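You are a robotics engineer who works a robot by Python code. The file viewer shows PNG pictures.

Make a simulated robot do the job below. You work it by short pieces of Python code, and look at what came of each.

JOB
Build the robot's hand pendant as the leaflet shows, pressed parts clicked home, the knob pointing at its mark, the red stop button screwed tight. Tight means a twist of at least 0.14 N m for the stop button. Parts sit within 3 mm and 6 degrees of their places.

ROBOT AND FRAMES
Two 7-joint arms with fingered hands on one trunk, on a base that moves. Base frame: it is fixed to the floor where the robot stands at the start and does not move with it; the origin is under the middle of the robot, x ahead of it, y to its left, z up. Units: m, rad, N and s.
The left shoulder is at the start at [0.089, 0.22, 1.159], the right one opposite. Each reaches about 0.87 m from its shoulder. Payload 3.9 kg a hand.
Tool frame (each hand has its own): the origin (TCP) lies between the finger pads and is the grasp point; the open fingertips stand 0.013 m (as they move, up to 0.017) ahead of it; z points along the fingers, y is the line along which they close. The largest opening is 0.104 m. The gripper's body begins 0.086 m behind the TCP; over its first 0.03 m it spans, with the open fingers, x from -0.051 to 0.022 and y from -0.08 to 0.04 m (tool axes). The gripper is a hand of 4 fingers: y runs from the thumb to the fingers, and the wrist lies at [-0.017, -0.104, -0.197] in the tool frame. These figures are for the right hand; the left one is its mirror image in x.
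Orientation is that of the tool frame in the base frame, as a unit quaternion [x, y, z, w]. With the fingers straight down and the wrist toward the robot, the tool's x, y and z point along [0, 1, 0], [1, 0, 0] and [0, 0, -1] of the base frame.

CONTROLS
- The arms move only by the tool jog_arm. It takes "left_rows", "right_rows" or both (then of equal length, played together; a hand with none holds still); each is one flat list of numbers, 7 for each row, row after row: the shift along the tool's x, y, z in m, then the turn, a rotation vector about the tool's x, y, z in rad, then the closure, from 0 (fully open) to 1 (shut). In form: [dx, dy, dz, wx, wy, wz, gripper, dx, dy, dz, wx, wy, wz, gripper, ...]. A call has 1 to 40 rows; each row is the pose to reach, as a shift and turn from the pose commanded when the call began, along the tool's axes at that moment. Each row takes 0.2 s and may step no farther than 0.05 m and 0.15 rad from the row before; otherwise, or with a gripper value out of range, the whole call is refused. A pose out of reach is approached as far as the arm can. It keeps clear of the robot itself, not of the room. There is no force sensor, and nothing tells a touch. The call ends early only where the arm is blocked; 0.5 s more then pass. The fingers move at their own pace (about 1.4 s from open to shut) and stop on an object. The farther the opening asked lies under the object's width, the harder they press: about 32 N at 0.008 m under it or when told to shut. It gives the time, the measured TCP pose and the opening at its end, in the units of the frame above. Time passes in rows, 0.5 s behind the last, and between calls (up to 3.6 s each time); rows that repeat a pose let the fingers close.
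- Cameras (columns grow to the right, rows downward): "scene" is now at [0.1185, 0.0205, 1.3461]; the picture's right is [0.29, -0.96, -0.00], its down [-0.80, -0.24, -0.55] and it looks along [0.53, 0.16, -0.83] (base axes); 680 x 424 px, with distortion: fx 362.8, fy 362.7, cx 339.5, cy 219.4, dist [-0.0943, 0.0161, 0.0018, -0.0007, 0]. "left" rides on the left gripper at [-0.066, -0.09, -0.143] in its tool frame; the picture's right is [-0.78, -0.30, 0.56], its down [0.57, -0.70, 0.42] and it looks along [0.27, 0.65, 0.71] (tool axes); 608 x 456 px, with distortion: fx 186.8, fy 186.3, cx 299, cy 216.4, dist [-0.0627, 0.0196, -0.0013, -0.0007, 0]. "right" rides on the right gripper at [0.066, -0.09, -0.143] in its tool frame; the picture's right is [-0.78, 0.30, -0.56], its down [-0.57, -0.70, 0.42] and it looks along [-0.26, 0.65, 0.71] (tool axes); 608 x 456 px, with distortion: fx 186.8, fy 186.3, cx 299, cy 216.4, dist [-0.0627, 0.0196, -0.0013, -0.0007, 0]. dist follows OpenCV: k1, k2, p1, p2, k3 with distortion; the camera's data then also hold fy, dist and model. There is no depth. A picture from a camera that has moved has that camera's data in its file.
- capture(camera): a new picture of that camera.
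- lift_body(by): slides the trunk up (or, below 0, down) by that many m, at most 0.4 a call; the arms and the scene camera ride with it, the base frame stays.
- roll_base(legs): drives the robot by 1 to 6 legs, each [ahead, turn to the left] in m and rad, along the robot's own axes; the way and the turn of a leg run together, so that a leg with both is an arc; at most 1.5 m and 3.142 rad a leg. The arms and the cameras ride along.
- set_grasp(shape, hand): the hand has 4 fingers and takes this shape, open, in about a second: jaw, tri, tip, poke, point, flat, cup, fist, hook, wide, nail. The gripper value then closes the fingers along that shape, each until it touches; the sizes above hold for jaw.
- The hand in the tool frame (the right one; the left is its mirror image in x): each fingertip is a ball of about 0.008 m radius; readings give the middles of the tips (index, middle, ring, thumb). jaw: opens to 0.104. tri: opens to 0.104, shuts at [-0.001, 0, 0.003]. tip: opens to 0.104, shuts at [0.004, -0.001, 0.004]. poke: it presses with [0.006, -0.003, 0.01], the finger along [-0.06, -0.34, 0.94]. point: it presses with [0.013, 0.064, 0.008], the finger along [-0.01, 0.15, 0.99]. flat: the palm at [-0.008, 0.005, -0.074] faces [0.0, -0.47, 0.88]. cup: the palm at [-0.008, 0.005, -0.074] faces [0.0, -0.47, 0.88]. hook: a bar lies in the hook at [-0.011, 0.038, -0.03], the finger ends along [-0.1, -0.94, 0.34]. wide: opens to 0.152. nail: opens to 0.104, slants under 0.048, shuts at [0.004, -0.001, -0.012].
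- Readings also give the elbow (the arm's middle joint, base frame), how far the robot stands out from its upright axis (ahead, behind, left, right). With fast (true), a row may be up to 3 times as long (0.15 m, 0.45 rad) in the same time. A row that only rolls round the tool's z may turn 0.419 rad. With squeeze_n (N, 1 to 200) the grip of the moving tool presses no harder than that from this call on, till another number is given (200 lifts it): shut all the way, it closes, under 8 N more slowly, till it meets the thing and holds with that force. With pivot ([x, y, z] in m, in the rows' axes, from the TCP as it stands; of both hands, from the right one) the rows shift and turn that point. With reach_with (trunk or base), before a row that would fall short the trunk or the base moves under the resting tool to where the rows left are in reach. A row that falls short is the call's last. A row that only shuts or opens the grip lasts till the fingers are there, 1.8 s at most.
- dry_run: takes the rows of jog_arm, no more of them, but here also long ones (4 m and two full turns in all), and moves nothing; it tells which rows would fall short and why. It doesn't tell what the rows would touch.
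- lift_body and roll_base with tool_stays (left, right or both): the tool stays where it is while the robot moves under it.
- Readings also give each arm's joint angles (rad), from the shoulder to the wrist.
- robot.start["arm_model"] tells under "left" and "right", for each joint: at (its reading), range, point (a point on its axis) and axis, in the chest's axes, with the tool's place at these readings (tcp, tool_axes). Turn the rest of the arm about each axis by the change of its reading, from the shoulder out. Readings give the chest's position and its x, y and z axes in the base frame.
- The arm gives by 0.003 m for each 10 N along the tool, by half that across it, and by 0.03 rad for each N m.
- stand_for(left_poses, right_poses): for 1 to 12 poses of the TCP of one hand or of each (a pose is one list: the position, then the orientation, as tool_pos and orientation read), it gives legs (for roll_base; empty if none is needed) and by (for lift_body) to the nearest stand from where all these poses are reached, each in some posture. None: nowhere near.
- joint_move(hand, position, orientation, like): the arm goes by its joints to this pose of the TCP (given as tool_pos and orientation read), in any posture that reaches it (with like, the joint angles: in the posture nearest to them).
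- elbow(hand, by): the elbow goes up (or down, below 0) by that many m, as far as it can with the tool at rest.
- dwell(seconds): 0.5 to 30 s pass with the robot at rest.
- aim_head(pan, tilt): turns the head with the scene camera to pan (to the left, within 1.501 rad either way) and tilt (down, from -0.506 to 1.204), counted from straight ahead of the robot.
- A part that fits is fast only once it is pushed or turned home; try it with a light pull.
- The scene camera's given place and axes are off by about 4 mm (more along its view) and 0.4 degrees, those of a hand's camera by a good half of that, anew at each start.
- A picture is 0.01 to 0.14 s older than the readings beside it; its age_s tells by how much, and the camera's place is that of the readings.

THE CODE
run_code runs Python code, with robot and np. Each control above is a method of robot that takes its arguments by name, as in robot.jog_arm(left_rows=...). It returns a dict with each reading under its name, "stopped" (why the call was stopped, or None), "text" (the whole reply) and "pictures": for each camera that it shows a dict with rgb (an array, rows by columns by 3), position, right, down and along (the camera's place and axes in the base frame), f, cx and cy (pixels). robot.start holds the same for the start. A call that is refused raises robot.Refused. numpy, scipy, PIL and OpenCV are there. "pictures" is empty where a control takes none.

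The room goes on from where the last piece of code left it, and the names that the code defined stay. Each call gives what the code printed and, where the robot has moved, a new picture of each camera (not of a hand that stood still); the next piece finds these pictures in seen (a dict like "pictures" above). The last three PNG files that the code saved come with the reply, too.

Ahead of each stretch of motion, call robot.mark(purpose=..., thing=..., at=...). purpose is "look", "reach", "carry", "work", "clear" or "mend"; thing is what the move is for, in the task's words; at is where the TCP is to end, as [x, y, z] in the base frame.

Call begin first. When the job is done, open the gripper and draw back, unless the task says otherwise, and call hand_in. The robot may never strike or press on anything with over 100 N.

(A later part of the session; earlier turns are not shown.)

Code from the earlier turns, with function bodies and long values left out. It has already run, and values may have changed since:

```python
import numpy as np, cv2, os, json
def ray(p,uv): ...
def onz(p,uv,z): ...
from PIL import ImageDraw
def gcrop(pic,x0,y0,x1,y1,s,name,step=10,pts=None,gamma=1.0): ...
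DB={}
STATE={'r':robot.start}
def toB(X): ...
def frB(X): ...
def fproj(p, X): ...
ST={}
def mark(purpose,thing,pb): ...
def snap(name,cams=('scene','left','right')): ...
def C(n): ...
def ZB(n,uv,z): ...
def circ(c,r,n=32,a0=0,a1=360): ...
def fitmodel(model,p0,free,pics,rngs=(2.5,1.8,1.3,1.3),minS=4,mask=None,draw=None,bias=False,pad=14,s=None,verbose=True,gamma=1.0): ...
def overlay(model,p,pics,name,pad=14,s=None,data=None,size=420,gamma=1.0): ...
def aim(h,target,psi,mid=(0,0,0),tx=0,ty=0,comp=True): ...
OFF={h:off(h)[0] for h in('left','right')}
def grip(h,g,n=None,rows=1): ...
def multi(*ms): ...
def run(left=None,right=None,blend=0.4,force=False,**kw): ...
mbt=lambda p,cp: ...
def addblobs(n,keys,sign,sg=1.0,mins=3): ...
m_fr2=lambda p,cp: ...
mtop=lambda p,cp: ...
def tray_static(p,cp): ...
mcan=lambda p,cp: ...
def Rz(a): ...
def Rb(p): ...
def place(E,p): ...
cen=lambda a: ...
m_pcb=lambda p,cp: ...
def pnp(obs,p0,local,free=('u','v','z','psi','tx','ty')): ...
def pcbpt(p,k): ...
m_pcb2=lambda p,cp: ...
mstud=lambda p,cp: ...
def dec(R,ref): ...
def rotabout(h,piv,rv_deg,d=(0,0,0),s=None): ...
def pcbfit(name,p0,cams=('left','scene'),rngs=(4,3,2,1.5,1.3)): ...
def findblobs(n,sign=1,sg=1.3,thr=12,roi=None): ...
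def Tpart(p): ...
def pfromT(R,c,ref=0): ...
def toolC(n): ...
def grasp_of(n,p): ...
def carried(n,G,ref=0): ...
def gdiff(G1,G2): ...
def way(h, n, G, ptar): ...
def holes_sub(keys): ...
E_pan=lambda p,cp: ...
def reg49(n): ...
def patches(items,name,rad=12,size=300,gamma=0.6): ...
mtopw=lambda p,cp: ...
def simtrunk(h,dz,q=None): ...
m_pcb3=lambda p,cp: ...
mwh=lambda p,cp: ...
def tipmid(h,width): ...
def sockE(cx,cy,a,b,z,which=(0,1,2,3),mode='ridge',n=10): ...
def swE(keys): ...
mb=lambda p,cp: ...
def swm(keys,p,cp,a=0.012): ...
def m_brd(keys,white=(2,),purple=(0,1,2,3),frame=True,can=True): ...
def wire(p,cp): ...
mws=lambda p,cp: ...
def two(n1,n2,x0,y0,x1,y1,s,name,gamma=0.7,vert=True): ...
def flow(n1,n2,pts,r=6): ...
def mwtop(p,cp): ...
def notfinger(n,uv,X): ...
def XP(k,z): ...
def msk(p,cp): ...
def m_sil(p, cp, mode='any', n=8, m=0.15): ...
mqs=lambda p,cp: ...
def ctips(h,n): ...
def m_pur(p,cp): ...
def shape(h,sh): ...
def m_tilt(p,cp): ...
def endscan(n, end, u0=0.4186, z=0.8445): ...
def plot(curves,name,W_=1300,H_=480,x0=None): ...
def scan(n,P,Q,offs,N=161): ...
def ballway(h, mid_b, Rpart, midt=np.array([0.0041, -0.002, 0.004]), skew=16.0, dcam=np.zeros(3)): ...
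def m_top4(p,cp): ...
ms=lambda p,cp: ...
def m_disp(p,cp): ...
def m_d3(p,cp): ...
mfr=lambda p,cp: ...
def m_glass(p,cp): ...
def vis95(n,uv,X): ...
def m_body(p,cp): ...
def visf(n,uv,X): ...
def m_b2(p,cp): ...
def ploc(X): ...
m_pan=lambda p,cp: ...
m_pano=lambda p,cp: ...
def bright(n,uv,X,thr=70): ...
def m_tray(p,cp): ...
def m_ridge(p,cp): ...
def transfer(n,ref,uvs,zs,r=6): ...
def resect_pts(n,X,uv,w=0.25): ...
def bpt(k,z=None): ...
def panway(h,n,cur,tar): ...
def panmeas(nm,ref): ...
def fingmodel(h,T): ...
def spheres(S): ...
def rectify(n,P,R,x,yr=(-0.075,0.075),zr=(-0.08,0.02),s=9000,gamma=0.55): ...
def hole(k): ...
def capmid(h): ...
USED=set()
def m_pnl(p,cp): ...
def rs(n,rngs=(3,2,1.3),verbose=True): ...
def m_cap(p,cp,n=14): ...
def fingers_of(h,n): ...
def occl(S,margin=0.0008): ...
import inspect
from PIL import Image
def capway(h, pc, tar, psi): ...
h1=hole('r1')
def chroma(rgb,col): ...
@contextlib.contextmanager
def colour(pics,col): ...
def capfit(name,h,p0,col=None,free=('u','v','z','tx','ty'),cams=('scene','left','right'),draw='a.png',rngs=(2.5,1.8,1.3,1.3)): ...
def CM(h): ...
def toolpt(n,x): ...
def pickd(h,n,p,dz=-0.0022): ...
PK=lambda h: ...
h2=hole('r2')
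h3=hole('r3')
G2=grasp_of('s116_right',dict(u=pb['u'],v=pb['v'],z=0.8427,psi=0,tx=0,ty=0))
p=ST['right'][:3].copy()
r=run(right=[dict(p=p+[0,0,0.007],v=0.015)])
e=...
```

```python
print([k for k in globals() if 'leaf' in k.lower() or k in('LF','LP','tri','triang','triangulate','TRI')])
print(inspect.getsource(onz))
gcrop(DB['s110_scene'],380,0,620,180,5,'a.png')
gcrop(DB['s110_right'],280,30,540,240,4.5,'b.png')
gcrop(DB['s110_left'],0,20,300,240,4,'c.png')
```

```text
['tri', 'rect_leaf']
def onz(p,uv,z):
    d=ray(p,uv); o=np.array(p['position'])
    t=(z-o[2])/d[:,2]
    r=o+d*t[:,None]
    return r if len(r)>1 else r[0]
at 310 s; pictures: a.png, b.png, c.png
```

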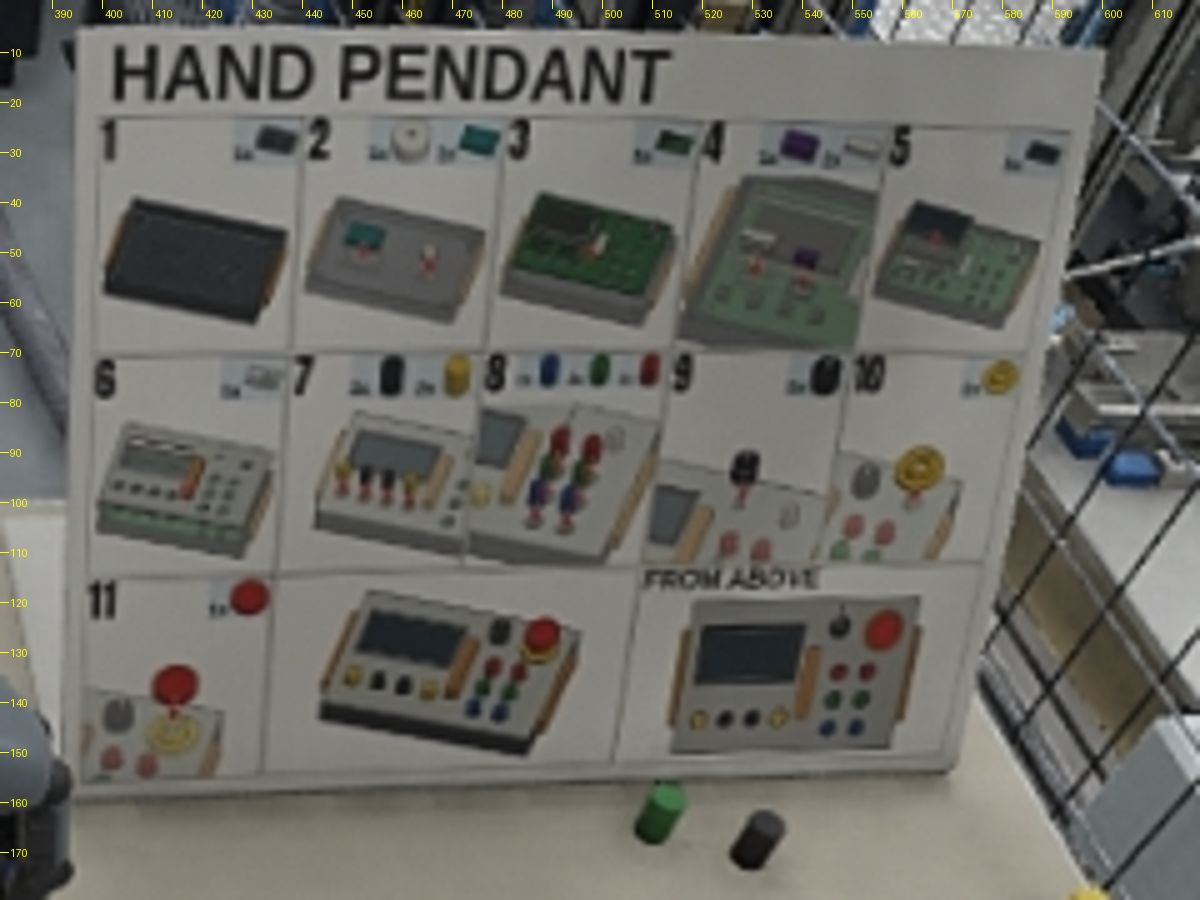

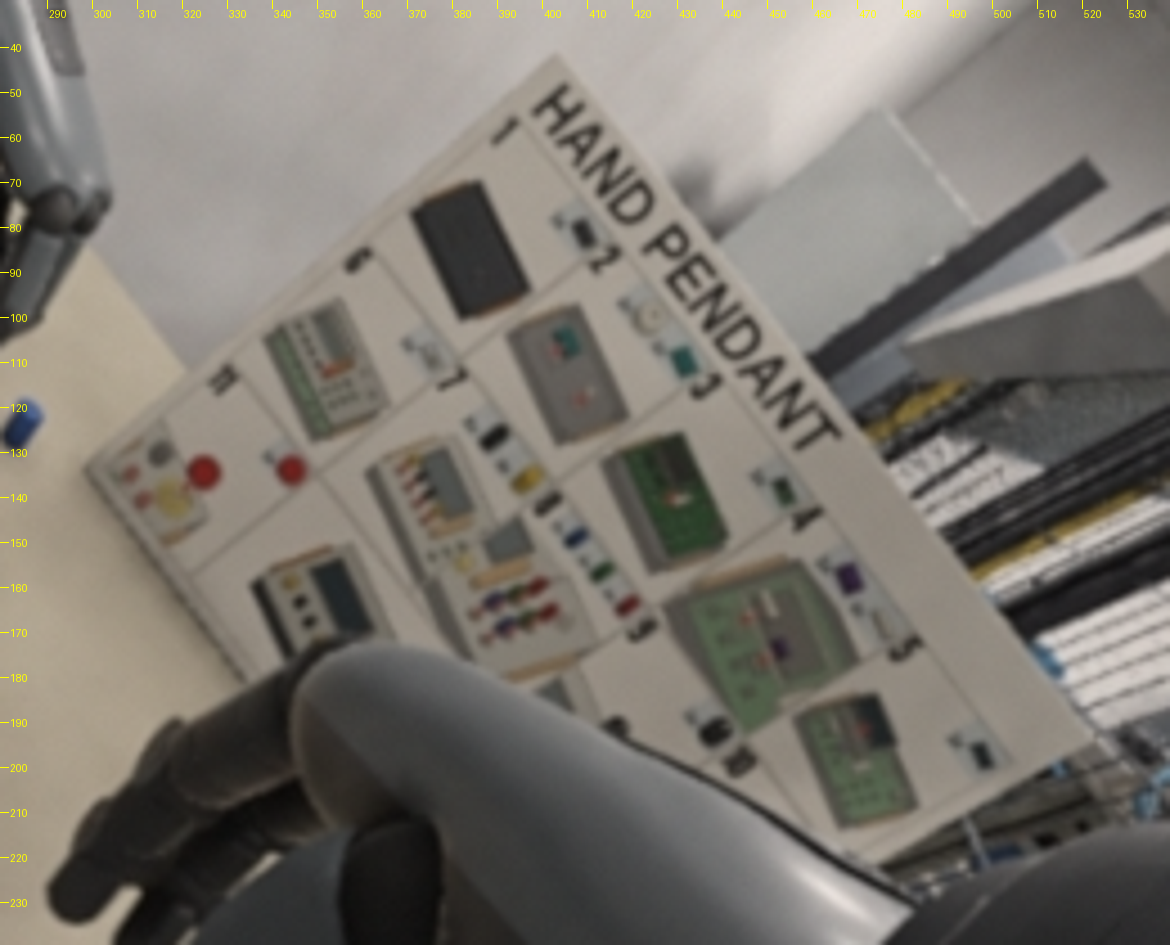

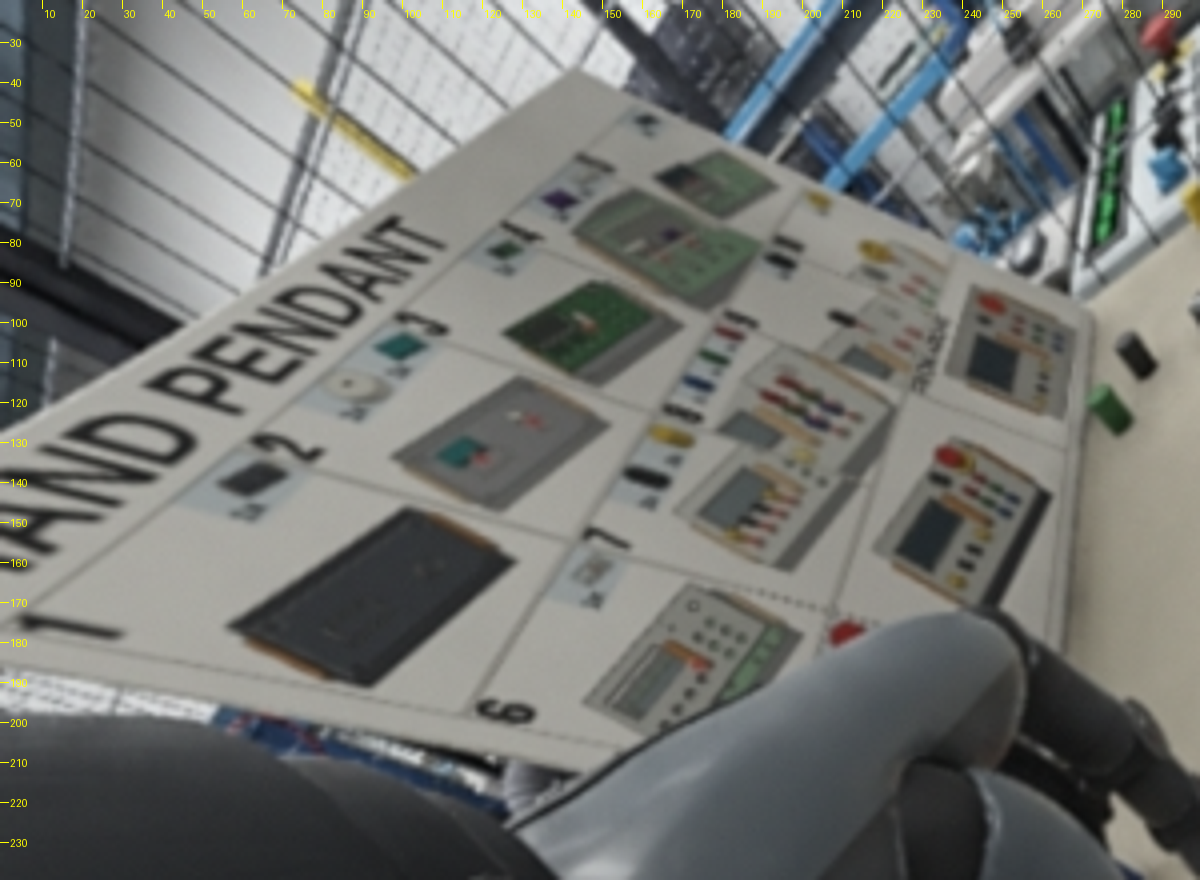

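```python
def trian(obs):
    A=np.zeros((3,3));b=np.zeros(3)
    for n,uv in obs:
        c=C(n);d=ray(c,np.array([uv],float))[0];d/=np.linalg.norm(d);M=np.eye(3)-np.outer(d,d);A+=M;b+=M@np.array(c['position'])
    return toB(np.linalg.solve(A,b))
TL=trian([('s110_scene',(394.5,4.5)),('s110_right',(402.5,41))]);TR=trian([('s110_scene',(600,9)),('s110_right',(523,194)),('s110_left',(143.5,35.5))])
BL=trian([('s110_scene',(392,158)),('s110_right',(298,133))]);BR=trian([('s110_scene',(569.5,152)),('s110_left',(271,96))])
print(TL,TR,BL,BR)
print(ZB('s110_scene',[(392,159.5)],0.8206),ZB('s110_scene',[(569.5,154)],0.8206))
pics=['s118_scene','s111_scene','s111_left']
CAP={}
for k,(u,v) in dict(green1=(0.633,-0.422),black1=(0.616,-0.461),blue2=(0.5155,-0.4248),yel2=(0.570,-0.594),green2=(0.535,-0.593),red2=(0.3344,-0.3393),red1=(0.5535,-0.1426),blue1=(0.618,-0.135)).items():
    print(k,end=' ');CAP[k]=fitmodel(m_cap,dict(u=u,v=v,z=0.8427,r=0.0075,h=0.022,tx=0,ty=0),['u','v'],['s115_scene','s116_scene','s117_scene'])
```

```text
[ 0.8088 -0.1573  1.0839] [ 0.8139 -0.579   1.0837] [ 0.6587 -0.161   0.8245] [ 0.6633 -0.5734  0.8303]
[ 0.6596 -0.1622  0.8206] [ 0.6642 -0.5792  0.8206]
green1 {'u': 631.4, 'v': -420.4, 'z': 842.7, 'r': 7.5, 'h': 22.0, 'tx': 0.0, 'ty': 0.0} med 0.10 n [47, 47, 47]
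black1 {'u': 615.1, 'v': -459.7, 'z': 842.7, 'r': 7.5, 'h': 22.0, 'tx': 0.0, 'ty': 0.0} med 0.10 n [51, 51, 50]
blue2 {'u': 515.7, 'v': -424.9, 'z': 842.7, 'r': 7.5, 'h': 22.0, 'tx': 0.0, 'ty': 0.0} med 0.10 n [52, 52, 52]
yel2 {'u': 568.0, 'v': -591.9, 'z': 842.7, 'r': 7.5, 'h': 22.0, 'tx': 0.0, 'ty': 0.0} med 0.11 n [53, 53, 54]
green2 {'u': 532.6, 'v': -590.9, 'z': 842.7, 'r': 7.5, 'h': 22.0, 'tx': 0.0, 'ty': 0.0} med 0.11 n [51, 50, 50]
red2 {'u': 334.2, 'v': -339.9, 'z': 842.7, 'r': 7.5, 'h': 22.0, 'tx': 0.0, 'ty': 0.0} med 0.10 n [52, 51, 51]
red1 {'u': 553.8, 'v': -142.5, 'z': 842.7, 'r': 7.5, 'h': 22.0, 'tx': 0.0, 'ty': 0.0} med 0.10 n [45, 52, 53]
blue1 {'u': 617.4, 'v': -135.6, 'z': 842.7, 'r': 7.5, 'h': 22.0, 'tx': 0.0, 'ty': 0.0} med 0.10 n [52, 51, 53]
at 310 s; pictures: none, as the robot has not moved
```

```python
mark('carry','black button cap',p+[0,0,-0.001])
r=run(right=[dict(p=p+[0.0005,0,-0.001],v=0.02)])
OFF['right']=np.array([0,0.0005,0.003])
def capxyz(k):return np.array([CAP[k]['u'],CAP[k]['v'],0.8427])
pr=aim('right',capxyz('black1')+[0,0,-0.0022+0.013],0,CM('right'))
mark('clear','black button cap',p+[0,0,0.03])
r=grip('right',0.79)
mark('reach','black button cap',pr)
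r=run(right=[dict(d=[0,0,0.02],v=0.08),dict(d=[0.005,-0.01,0.03],g=0.76,v=0.15),dict(p=pr+[-0.01,0.01,0.04],psi=0,v=0.22),dict(p=pr+[0,0,0.015],v=0.12),dict(p=pr,v=0.06)])
snap('s123')
for c in ['scene','left','right']: rs('s123_'+c)
pc=capfit('s123','right',dict(u=h1[0],v=h1[1],z=0.8665,h=0.013),'yellow',free=('u','v','z'),cams=('scene','left'))
pb=capfit('s123','right',dict(u=h2[0],v=h2[1],z=0.8665,h=0.013),None,free=('u','v','z'),cams=('scene','left'),draw=None)
overlay(multi((m_cap,pc),(m_cap,pb)),{},['s123_scene','s123_left'],'a.png',size=600,gamma=0.7)
pk=capfit('s123','right',CAP['black1'],None,free=('u','v'),cams=('scene','right'),draw='b.png')
print(ctips('right','s123_right')*1e3,pickd('right','s123_right',pk)*1e3)
```

```text
right t 311.3 tcp [ 0.3969 -0.0385  0.8681] psi 10.2 off mm [-1.2 -0.2  5. ] deg [ 0.38 -0.28  0.19] gap 0.0109 stopped None
right t 312.8 tcp [ 0.3978 -0.0393  0.8661] psi 10.2 off mm [-0.3 -1.1  3. ] deg [ 0.38 -0.28  0.19] gap 0.0215 stopped None
[[  8.   17.    4.1]
 [-11.1  -1.9 -57.6]
 [-30.5  -4.6 -64.7]
 [  1.2 -20.8   2.9]]
right t 316.9 tcp [ 0.6163 -0.4641  0.8567] psi 0.4 off mm [-0.3 -0.3  3. ] deg [ 0.54 -0.18  0.36] gap 0.0245 stopped None
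resect s123_scene [-0.3 -0.7 -0.4 -0.7 -0.5  2.1] n 261 med 0.10
resect s123_left [-0.2  0.2  0.4  2.2  0.7  0.4] n 243 med 0.20
numpy/_core/fromnumeric.py:3860: RuntimeWarning: Mean of empty slice.
  return _methods._mean(a, axis=axis, dtype=dtype,
numpy/_core/_methods.py:144: RuntimeWarning: invalid value encountered in scalar divide
  ret = ret.dtype.type(ret / rcount)
resect s123_right [0. 0. 0. 0. 0. 0.] n 0 med nan
{'r': 7.5, 'h': 13.0, 'tx': 0.0, 'ty': 0.0, 'u': 397.7, 'v': -65.7, 'z': 866.1} med 0.20 n [37, 40]
bottom [397.6659 -65.6723 853.0914]
{'r': 7.5, 'h': 13.0, 'tx': 0.0, 'ty': 0.0, 'u': 397.6, 'v': -34.8, 'z': 867.0} med 0.10 n [52, 50]
bottom [397.6162 -34.8202 854.033 ]
{'r': 7.5, 'h': 22.0, 'tx': 0.0, 'ty': 0.0, 'u': 615.2, 'v': -461.3, 'z': 842.7} med 0.30 n [47, 41]
bottom [ 615.1984 -461.305   820.7   ]
[[ 635.6555 -455.3043  852.9185]
 [ 613.3777 -474.8952  902.2981]
 [ 609.4701 -493.7909  910.0139]
 [ 595.0038 -464.2399  853.5646]] [  0.4175  -1.227  -13.0377]
at 317 s; pictures: scene, right, a.png, b.png
```

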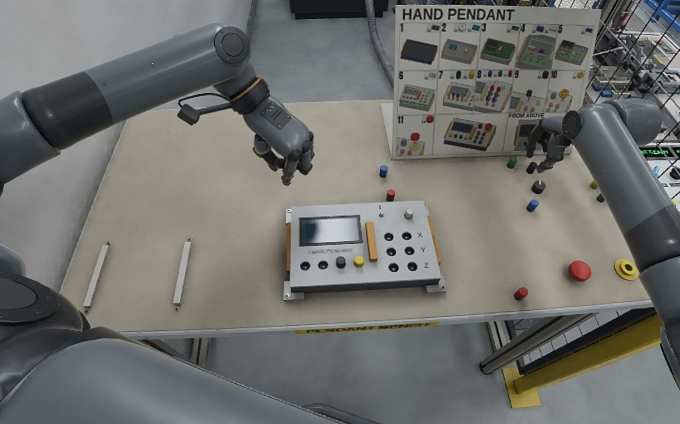

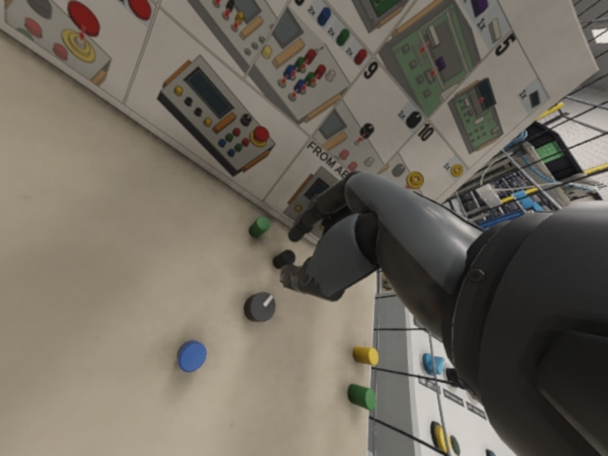

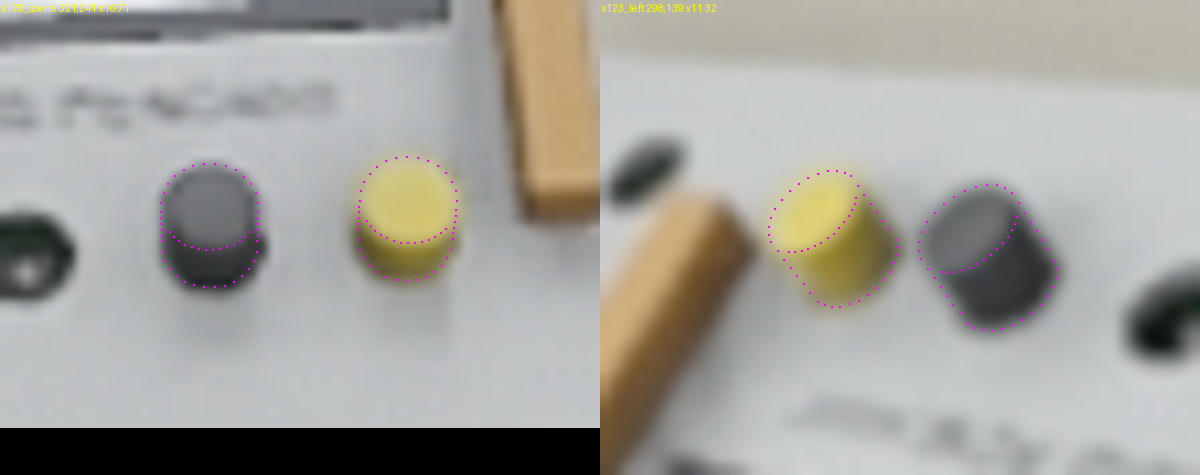

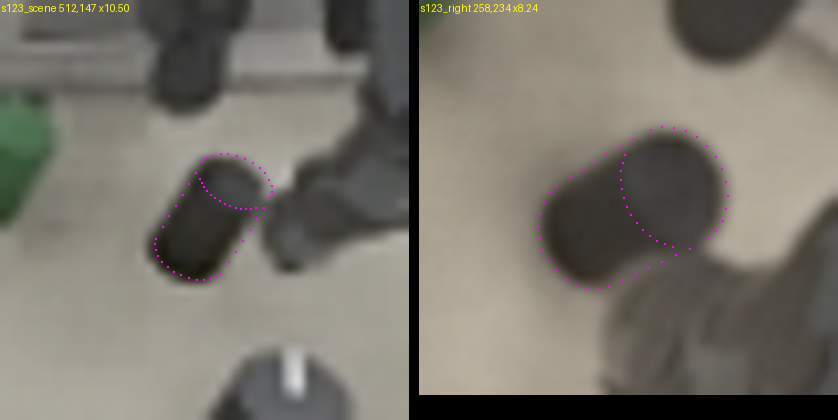

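```python
dR=np.array([0,-0.0005,-0.013])
mark('reach','black button cap',ST['right'][:3]+dR)
r=run(right=[dict(d=dR,v=0.05)])
r=grip('right',1.0,8)
snap('s124',('scene','right'))
two('s116_right','s124_right',265,235,315,280,11,'c.png',vert=False,gamma=0.55)
pk=capfit('s124','right',CAP['black1'],None,free=('u','v'),cams=('right',),draw=None)
G3=grasp_of('s124_right',dict(pk,psi=0));print(G3[1]*1e3,G2[1]*1e3)
```

```text
right t 318.1 tcp [ 0.6151 -0.464   0.8426] psi 0.4 off mm [-1.5  0.3  1.9] deg [ 0.54 -0.18  0.36] gap 0.0245 stopped None
right t 319.2 tcp [ 0.6151 -0.464   0.8425] psi 0.4 off mm [-1.5  0.3  1.8] deg [ 0.54 -0.18  0.36] gap 0.01 stopped None
[[  7.3  10.6   3.6]
 [-10.6  -2.3 -48.7]
 [-29.5  -7.7 -56.3]
 [ -1.5 -15.    3. ]]
{'r': 7.5, 'h': 22.0, 'tx': 0.0, 'ty': 0.0, 'u': 614.0, 'v': -462.1, 'z': 842.7} med 0.14 n [24]
bottom [ 614.0142 -462.1231  820.7   ]
[ 1.69   -2.563   0.1079] [ 2.6689 -0.7591  1.1871]
at 319 s; pictures: scene, right, t.png, c.png
```

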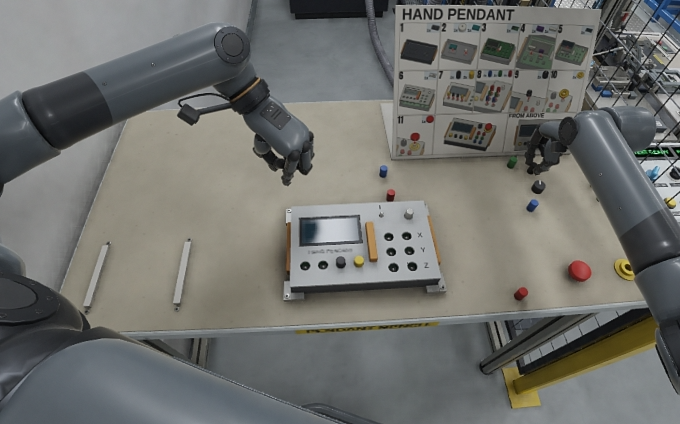

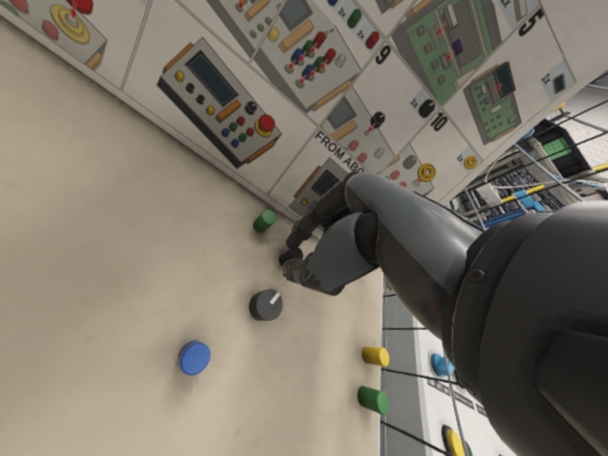

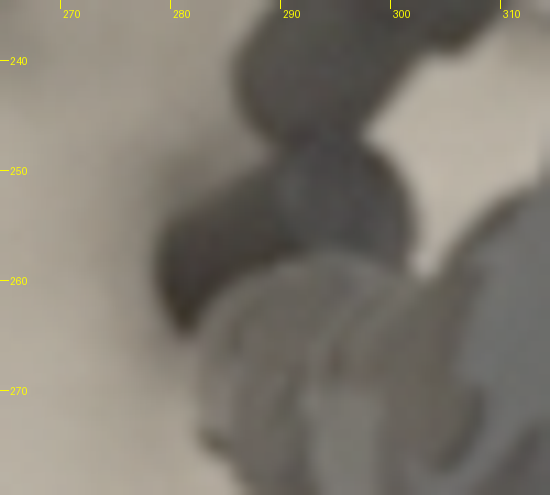

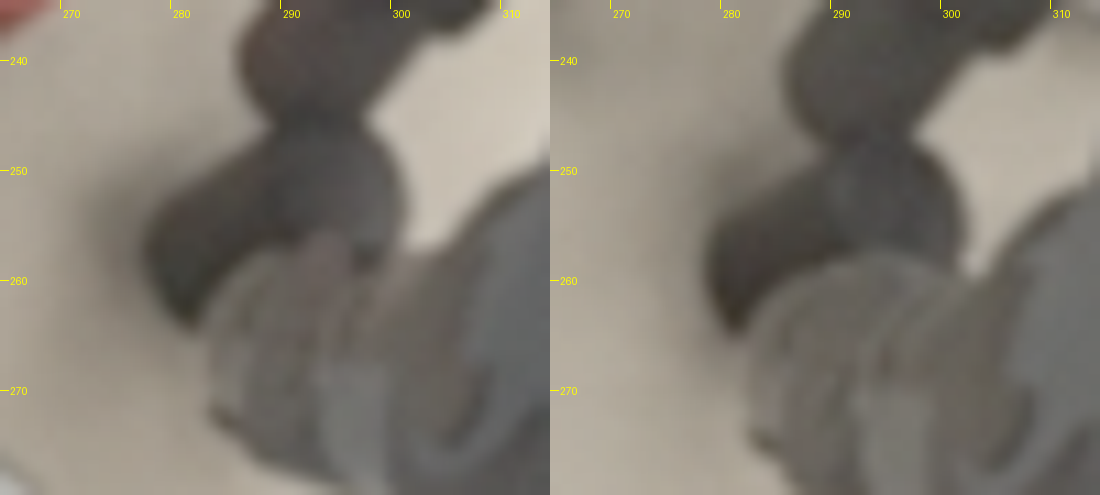

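```python
OFFP={'right':np.array([0.0003,0.0004,0.0045]),'left':np.array([-0.0005,0,0.002])}
def overhole(h,G,k,psi,up=0.004):
    H=hole(k);return aim(h,[H[0],H[1],0.8536+0.022+up],psi,G[1],comp=False)-OFFP[h]
p1=overhole('right',G3,'r3',0)
mark('carry','black button cap',p1)
r=run(right=[dict(d=[0,0,0.02],v=0.08),dict(d=[-0.005,0.005,0.05],v=0.15),dict(p=p1+[0,0,0.03],v=0.22),dict(p=p1,v=0.07)])
snap('s125',('left','right'));USED.add('r3')
for c in ['left','right']: rs('s125_'+c)
e=carried('s125_right',G3);print({k:round(float(v),4) for k,v in e.items()},h3)
pb=capfit('s125','right',dict(u=e['u'],v=e['v'],z=e['z']),None,cams=('left','right'),free=('u','v','z'),draw='b.png',rngs=(1.3,1.0,1.0))
pb2=capfit('s125','right',dict(u=e['u'],v=e['v'],z=e['z']),None,cams=('left','right'),draw=None,rngs=(1.3,1.0,1.0))
T=ctips('right','s125_right');print((T[0]+T[3])*500,np.array(r['right_fingertips'])[[0,3]]*1e3)
two('s124_right','s125_right',265,235,315,280,11,'c.png',vert=False,gamma=0.55)
```

```text
right t 323.5 tcp [ 0.3972 -0.0083  0.8784] psi 0.2 off mm [-2.2 -1.   3.2] deg [ 0.32 -0.06  0.2 ] gap 0.0085 stopped None
resect s125_left [-0.2 -0.2  0.4  0.8  0.5  0.1] n 212 med 0.20
resect s125_right [-0.1 -1.1 -0.1 -3.3  0.5 -0.2] n 181 med 0.19
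{'u': 0.3953, 'v': -0.0062, 'z': 0.8787, 'psi': -0.1983, 'tx': -0.2162, 'ty': 0.1202} [ 0.3971 -0.0052  0.8536]
{'r': 7.5, 'h': 22.0, 'tx': 0.0, 'ty': 0.0, 'u': 395.3, 'v': -6.3, 'z': 878.6} med 0.29 n [11, 16]
bottom [395.2998  -6.2951 856.6062]
{'r': 7.5, 'h': 22.0, 'tx': 2.99, 'ty': 1.51, 'u': 395.3, 'v': -6.8, 'z': 878.0} med 0.19 n [10, 17]
bottom [394.7561  -5.6341 856.0743]
[396.2803  -4.7359 875.6995] [[  7.3  10.6   3.6]
 [ -1.  -13.8   2.6]]
at 324 s; pictures: scene, right, b.png, t.png, c.png
```

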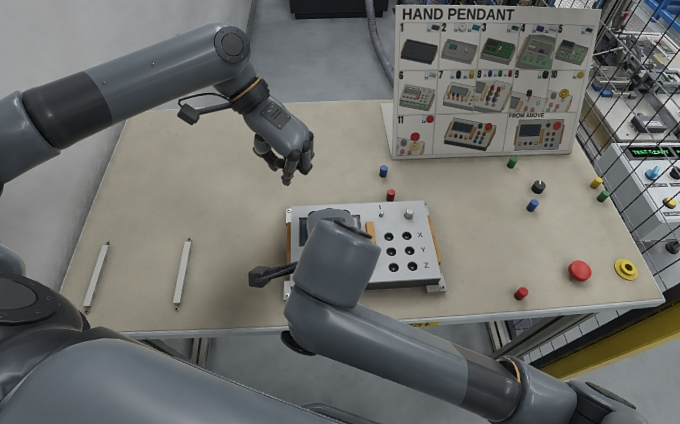

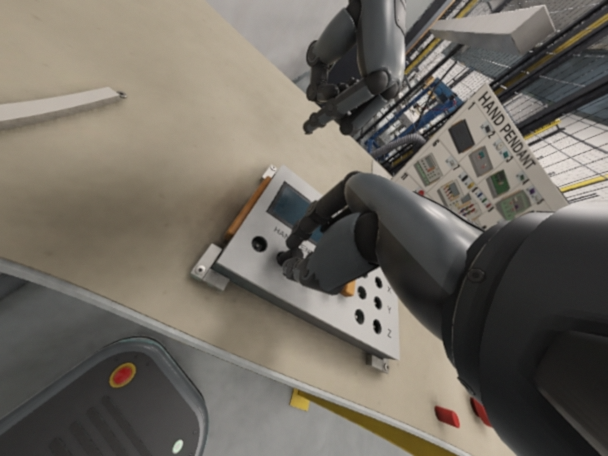

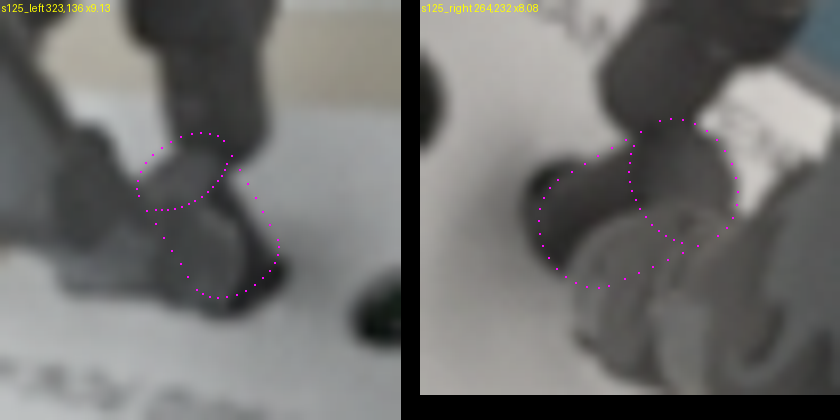

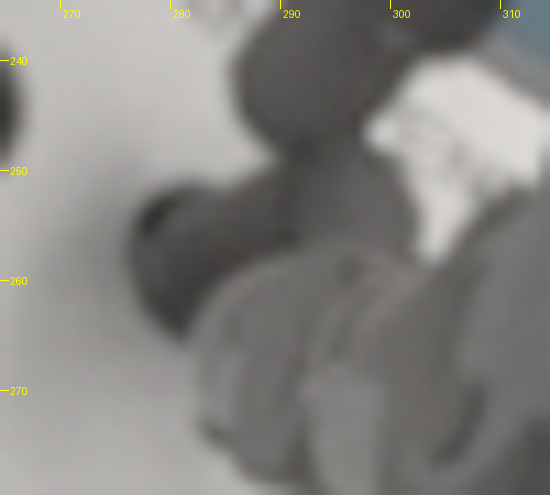

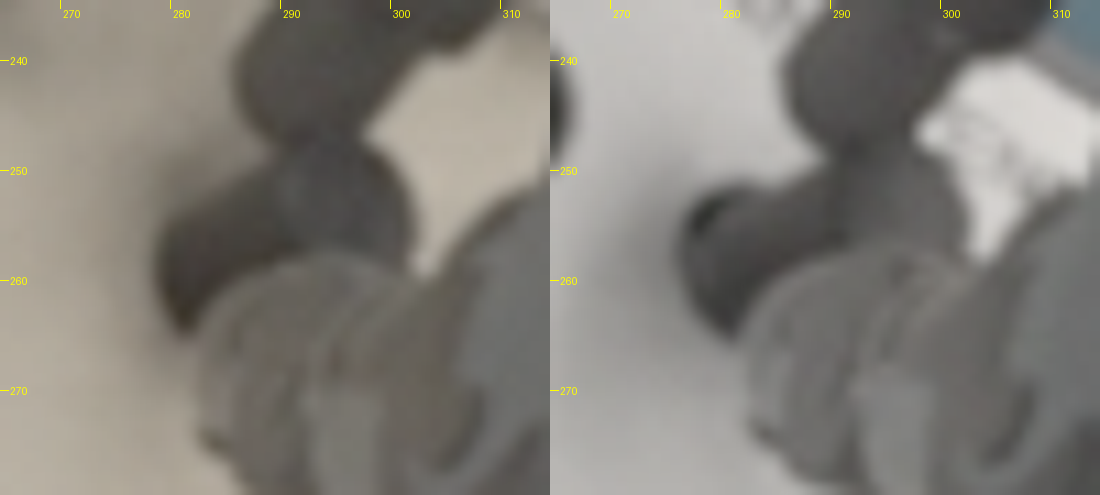

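```python
p=ST['right'][:3]+[0.0013,0.0009,-0.012]
mark('carry','black button cap',p)
r=run(right=[dict(d=[0.0013,0.0009,-0.001],v=0.02),dict(p=p,v=0.02)])
snap('s126',('left','right'))
for c in ['left','right']: rs('s126_'+c)
e=carried('s126_right',G3);print({k:round(float(v),4) for k,v in e.items()},h3)
pb=capfit('s126','right',dict(u=h3[0],v=h3[1],z=0.867,h=0.014),None,cams=('left','right'),free=('u','v','z'),draw='b.png',rngs=(1.3,1.0,1.0))
two('s125_right','s126_right',265,235,315,280,11,'c.png',vert=False,gamma=0.55)
```

```text
right t 324.9 tcp [ 0.3992 -0.0049  0.8723] psi 0.5 off mm [-1.4  1.5  9.1] deg [ 0.64 -0.53  0.46] gap 0.0089 stopped None
resect s126_left [-0.3 -0.4  0.5  0.4  0.6 -0.3] n 209 med 0.20
resect s126_right [-0.4 -2.4 -0.1 -4.1  0.1 -0.9] n 187 med 0.19
{'u': 0.3972, 'v': -0.0019, 'z': 0.8727, 'psi': 0.0408, 'tx': 0.0145, 'ty': -0.1801} [ 0.3971 -0.0052  0.8536]
{'r': 7.5, 'h': 14.0, 'tx': 0.0, 'ty': 0.0, 'u': 397.7, 'v': -4.5, 'z': 866.0} med 0.21 n [15, 14]
bottom [397.7351  -4.5064 851.9602]
at 325 s; pictures: scene, right, b.png, t.png, c.png
```

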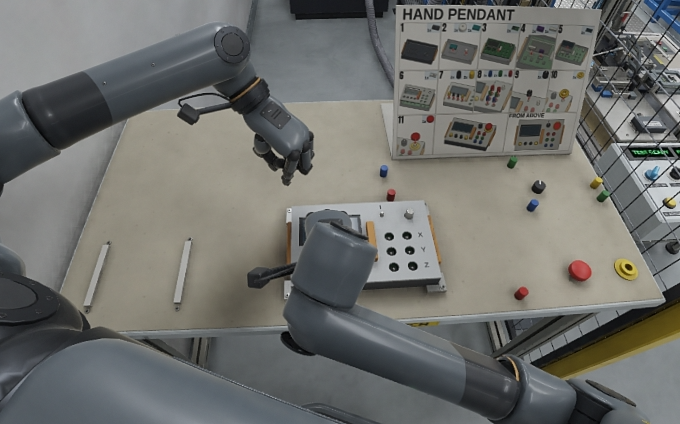

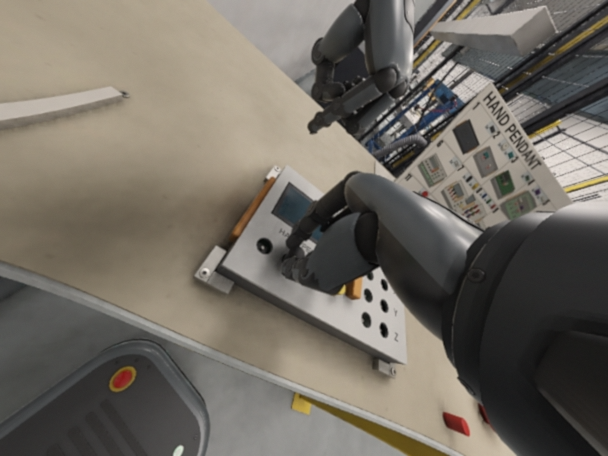

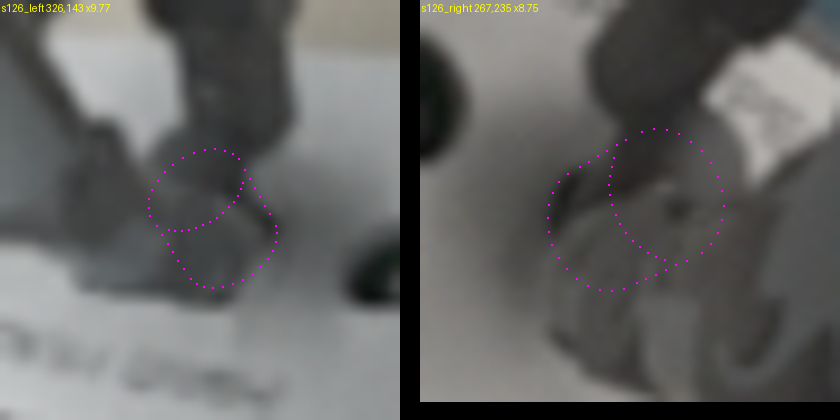

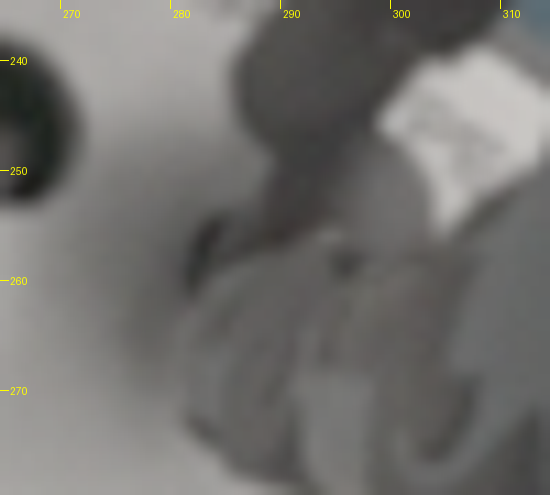

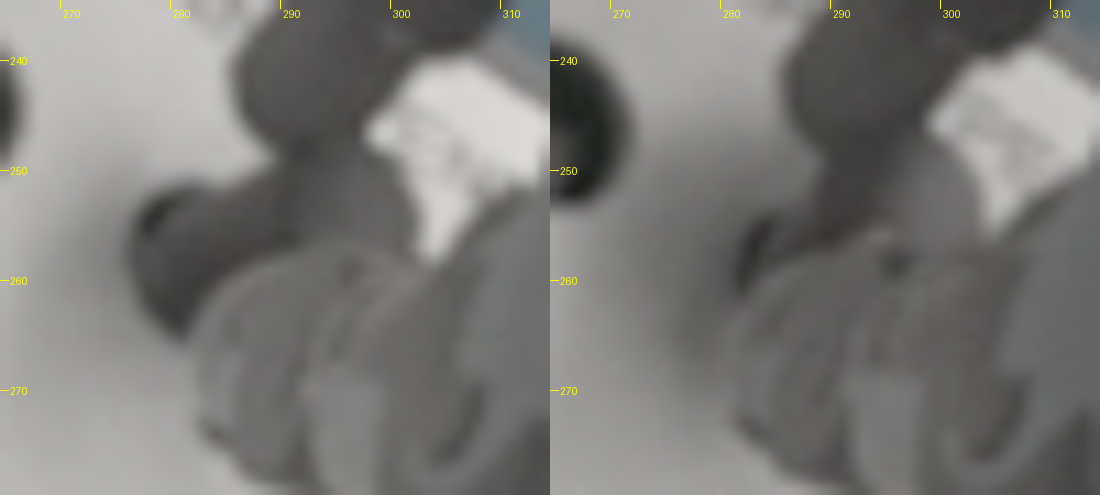

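```python
def stretch(n,x0,y0,x1,y1,s,lo=20,hi=120):
    a=DB[n]['rgb'][y0:y1,x0:x1].astype(float);a=np.clip((a-lo)/(hi-lo),0,1)*255
    return Image.fromarray(a.astype(np.uint8)).resize((int((x1-x0)*s),int((y1-y0)*s)),Image.BICUBIC)
def strip(ims,name):
    out=Image.new('RGB',(sum(i.width for i in ims),max(i.height for i in ims)));x=0
    for i in ims:out.paste(i,(x,0));x+=i.width
    out.save(name)
strip([stretch(n,270,238,310,275,10,0,90) for n in('s118_right','s124_right','s125_right','s126_right')],'a.png')
strip([stretch('s118_left',310,140,350,177,10,0,110),stretch('s125_left',325,140,365,177,10,0,110),stretch('s126_left',325,140,365,177,10,0,110)],'b.png')
print(np.array(STATE['r']['right_fingertips'])*1e3);print(ctips('right','s126_right')*1e3)
```

```text
[[  7.8  10.2   4.5]
 [-10.7  -1.8 -56.7]
 [-30.3  -4.1 -63.7]
 [  1.1 -15.1   3.5]]
[[409.918    4.3201 868.4223]
 [397.7122 -14.7846 929.3954]
 [395.495  -34.4584 936.2128]
 [384.6543  -2.5409 869.231 ]]
at 325 s; pictures: a.png, b.png
```

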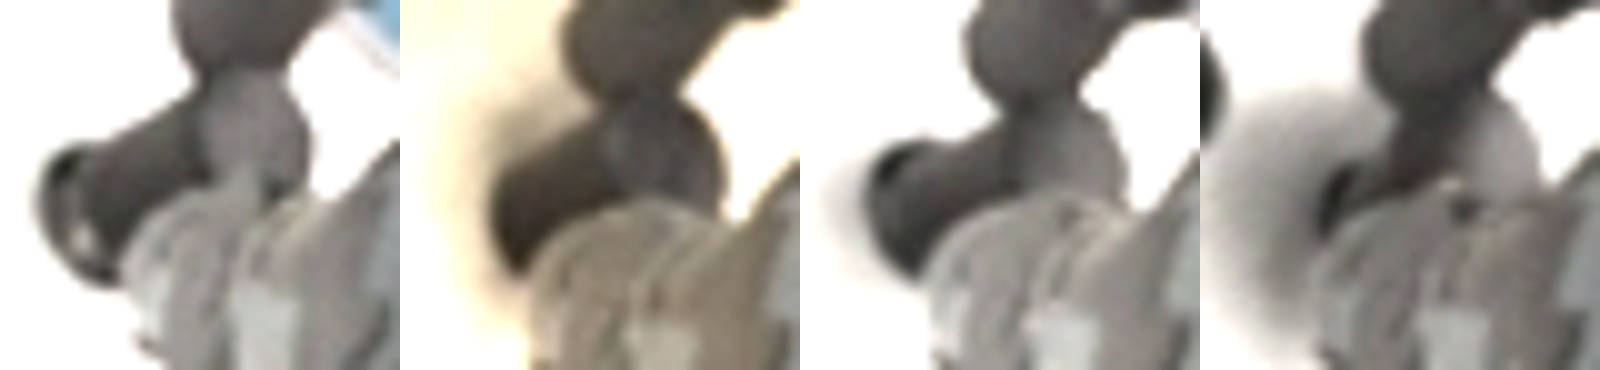

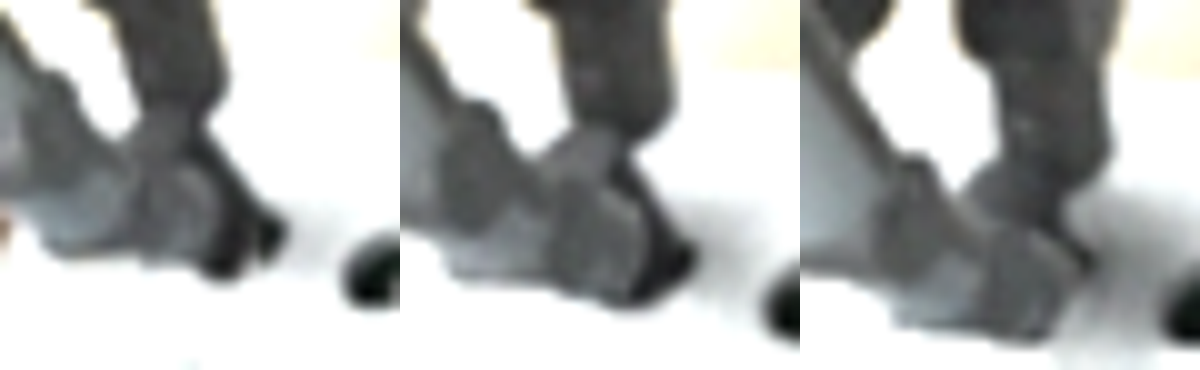

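```python
def ovl(models,pics,name,boxes,s=12,lo=0,hi=110,cols=((255,0,255),(0,255,0),(255,255,0),(0,255,255))):
    ims=[]
    for n,(x0,y0,x1,y1) in zip(pics,boxes):
        im=stretch(n,x0,y0,x1,y1,s,lo,hi);d=ImageDraw.Draw(im);cam=C(n)
        for (m,p),col in zip(models,cols):
            for u,v in fproj(cam,frB(np.vstack([e[0] for e in m(p,toB(cam['position']))]))):
                X=(u-x0+.5)*s;Y=(v-y0+.5)*s;d.rectangle([X-1,Y-1,X+1,Y+1],fill=col)
        ims.append(im)
    strip(ims,name)
holem=lambda p,cp:[circ(p['c'],0.0082,24)+('any',)]
tt=trian([('s126_right',(299.8,253)),('s126_left',(345.8,159.5))]);print(tt*1e3)
best=[]
for tx in(-20,0,20,30):
  for ty in(-15,0,15):
    q=fitmodel(m_cap,dict(u=tt[0],v=tt[1],z=tt[2],r=0.0075,h=0.016,tx=tx,ty=ty),['u','v','z','tx','ty'],['s126_left','s126_right'],mask=occl(fingers_of('right','s126_right'),0),rngs=(2,1.3,1.0),minS=2)
q=dict(u=tt[0],v=tt[1],z=tt[2],r=0.0075,h=0.022,tx=15,ty=0)
print(tt-Rb(dict(q,psi=0))[:,2]*0.022)
ovl([(m_cap,q),(holem,dict(c=h3))],['s126_right','s126_left'],'a.png',[(270,235,315,280),(325,140,370,185)],s=14)
```

```text
[398.4103  -2.5558 873.5003]
{'u': 397.6, 'v': -1.6, 'z': 872.8, 'r': 7.5, 'h': 16.0, 'tx': -19.57, 'ty': -9.69} med 0.11 n [21, 19]
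{'u': 397.5, 'v': -1.5, 'z': 873.0, 'r': 7.5, 'h': 16.0, 'tx': -16.78, 'ty': -7.68} med 0.17 n [23, 20]
{'u': 399.7, 'v': -0.5, 'z': 872.7, 'r': 7.5, 'h': 16.0, 'tx': -33.43, 'ty': 25.1} med 0.12 n [22, 17]
{'u': 397.2, 'v': -0.3, 'z': 874.3, 'r': 7.5, 'h': 16.0, 'tx': -6.06, 'ty': -6.19} med 0.26 n [24, 21]
{'u': 397.9, 'v': -2.4, 'z': 873.4, 'r': 7.5, 'h': 16.0, 'tx': -5.37, 'ty': -2.64} med 0.16 n [20, 17]
{'u': 400.3, 'v': -2.5, 'z': 873.0, 'r': 7.5, 'h': 16.0, 'tx': -1.55, 'ty': 16.74} med 0.21 n [16, 15]
{'u': 399.0, 'v': -5.6, 'z': 870.8, 'r': 7.5, 'h': 16.0, 'tx': 22.44, 'ty': -8.6} med 0.16 n [19, 19]
{'u': 398.3, 'v': -2.2, 'z': 874.6, 'r': 7.5, 'h': 16.0, 'tx': 13.25, 'ty': 6.1} med 0.26 n [24, 21]
{'u': 398.3, 'v': -1.7, 'z': 875.7, 'r': 7.5, 'h': 16.0, 'tx': 16.5, 'ty': 14.41} med 0.36 n [27, 19]
{'u': 398.9, 'v': -6.1, 'z': 870.1, 'r': 7.5, 'h': 16.0, 'tx': 31.03, 'ty': -14.83} med 0.17 n [18, 20]
{'u': 399.7, 'v': -5.0, 'z': 870.9, 'r': 7.5, 'h': 16.0, 'tx': 34.1, 'ty': 5.47} med 0.21 n [19, 17]
{'u': 399.7, 'v': -3.0, 'z': 874.0, 'r': 7.5, 'h': 16.0, 'tx': 35.72, 'ty': 18.93} med 0.20 n [20, 21]
[0.3984 0.0031 0.8522]
at 325 s; pictures: a.png
```

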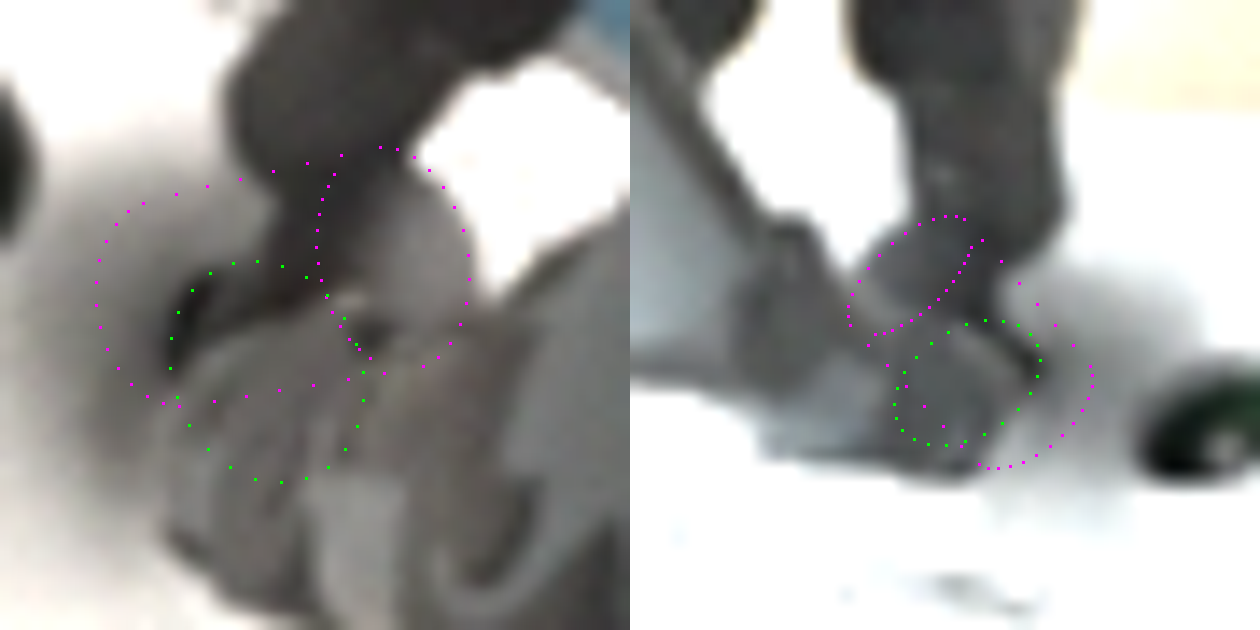

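```python
p=ST['right'][:3]+[0,-0.004,0.0065]
mark('mend','black button cap',p)
r=run(right=[dict(p=p,v=0.008)])
snap('s127',('left','right'))
for c in ['left','right']: rs('s127_'+c)
T=ctips('right','s127_right');print(T[[0,3]]*1e3,np.array(r['right_fingertips'])[[0,3]]*1e3)
ovl([(holem,dict(c=h3))],['s127_right','s127_left'],'a.png',[(270,235,315,280),(320,140,365,185)],s=14)
```

```text
right t 326.3 tcp [ 0.3989 -0.0094  0.8746] psi 0.2 off mm [-1.8  1.   4.9] deg [ 0.35 -0.31  0.2 ] gap 0.0083 stopped None
resect s127_left [ 0.3 -0.5 -0.4  2.8  1.2 -1.2] n 205 med 0.20
resect s127_right [-0.4 -1.7  0.2 -1.8 -0.4 -0. ] n 185 med 0.18
[[410.1452  -0.0331 870.6554]
 [385.9747 -10.0233 872.0269]] [[  7.8  10.2   4.5]
 [ -2.1 -14.    3. ]]
at 326 s; pictures: scene, right, a.png
```

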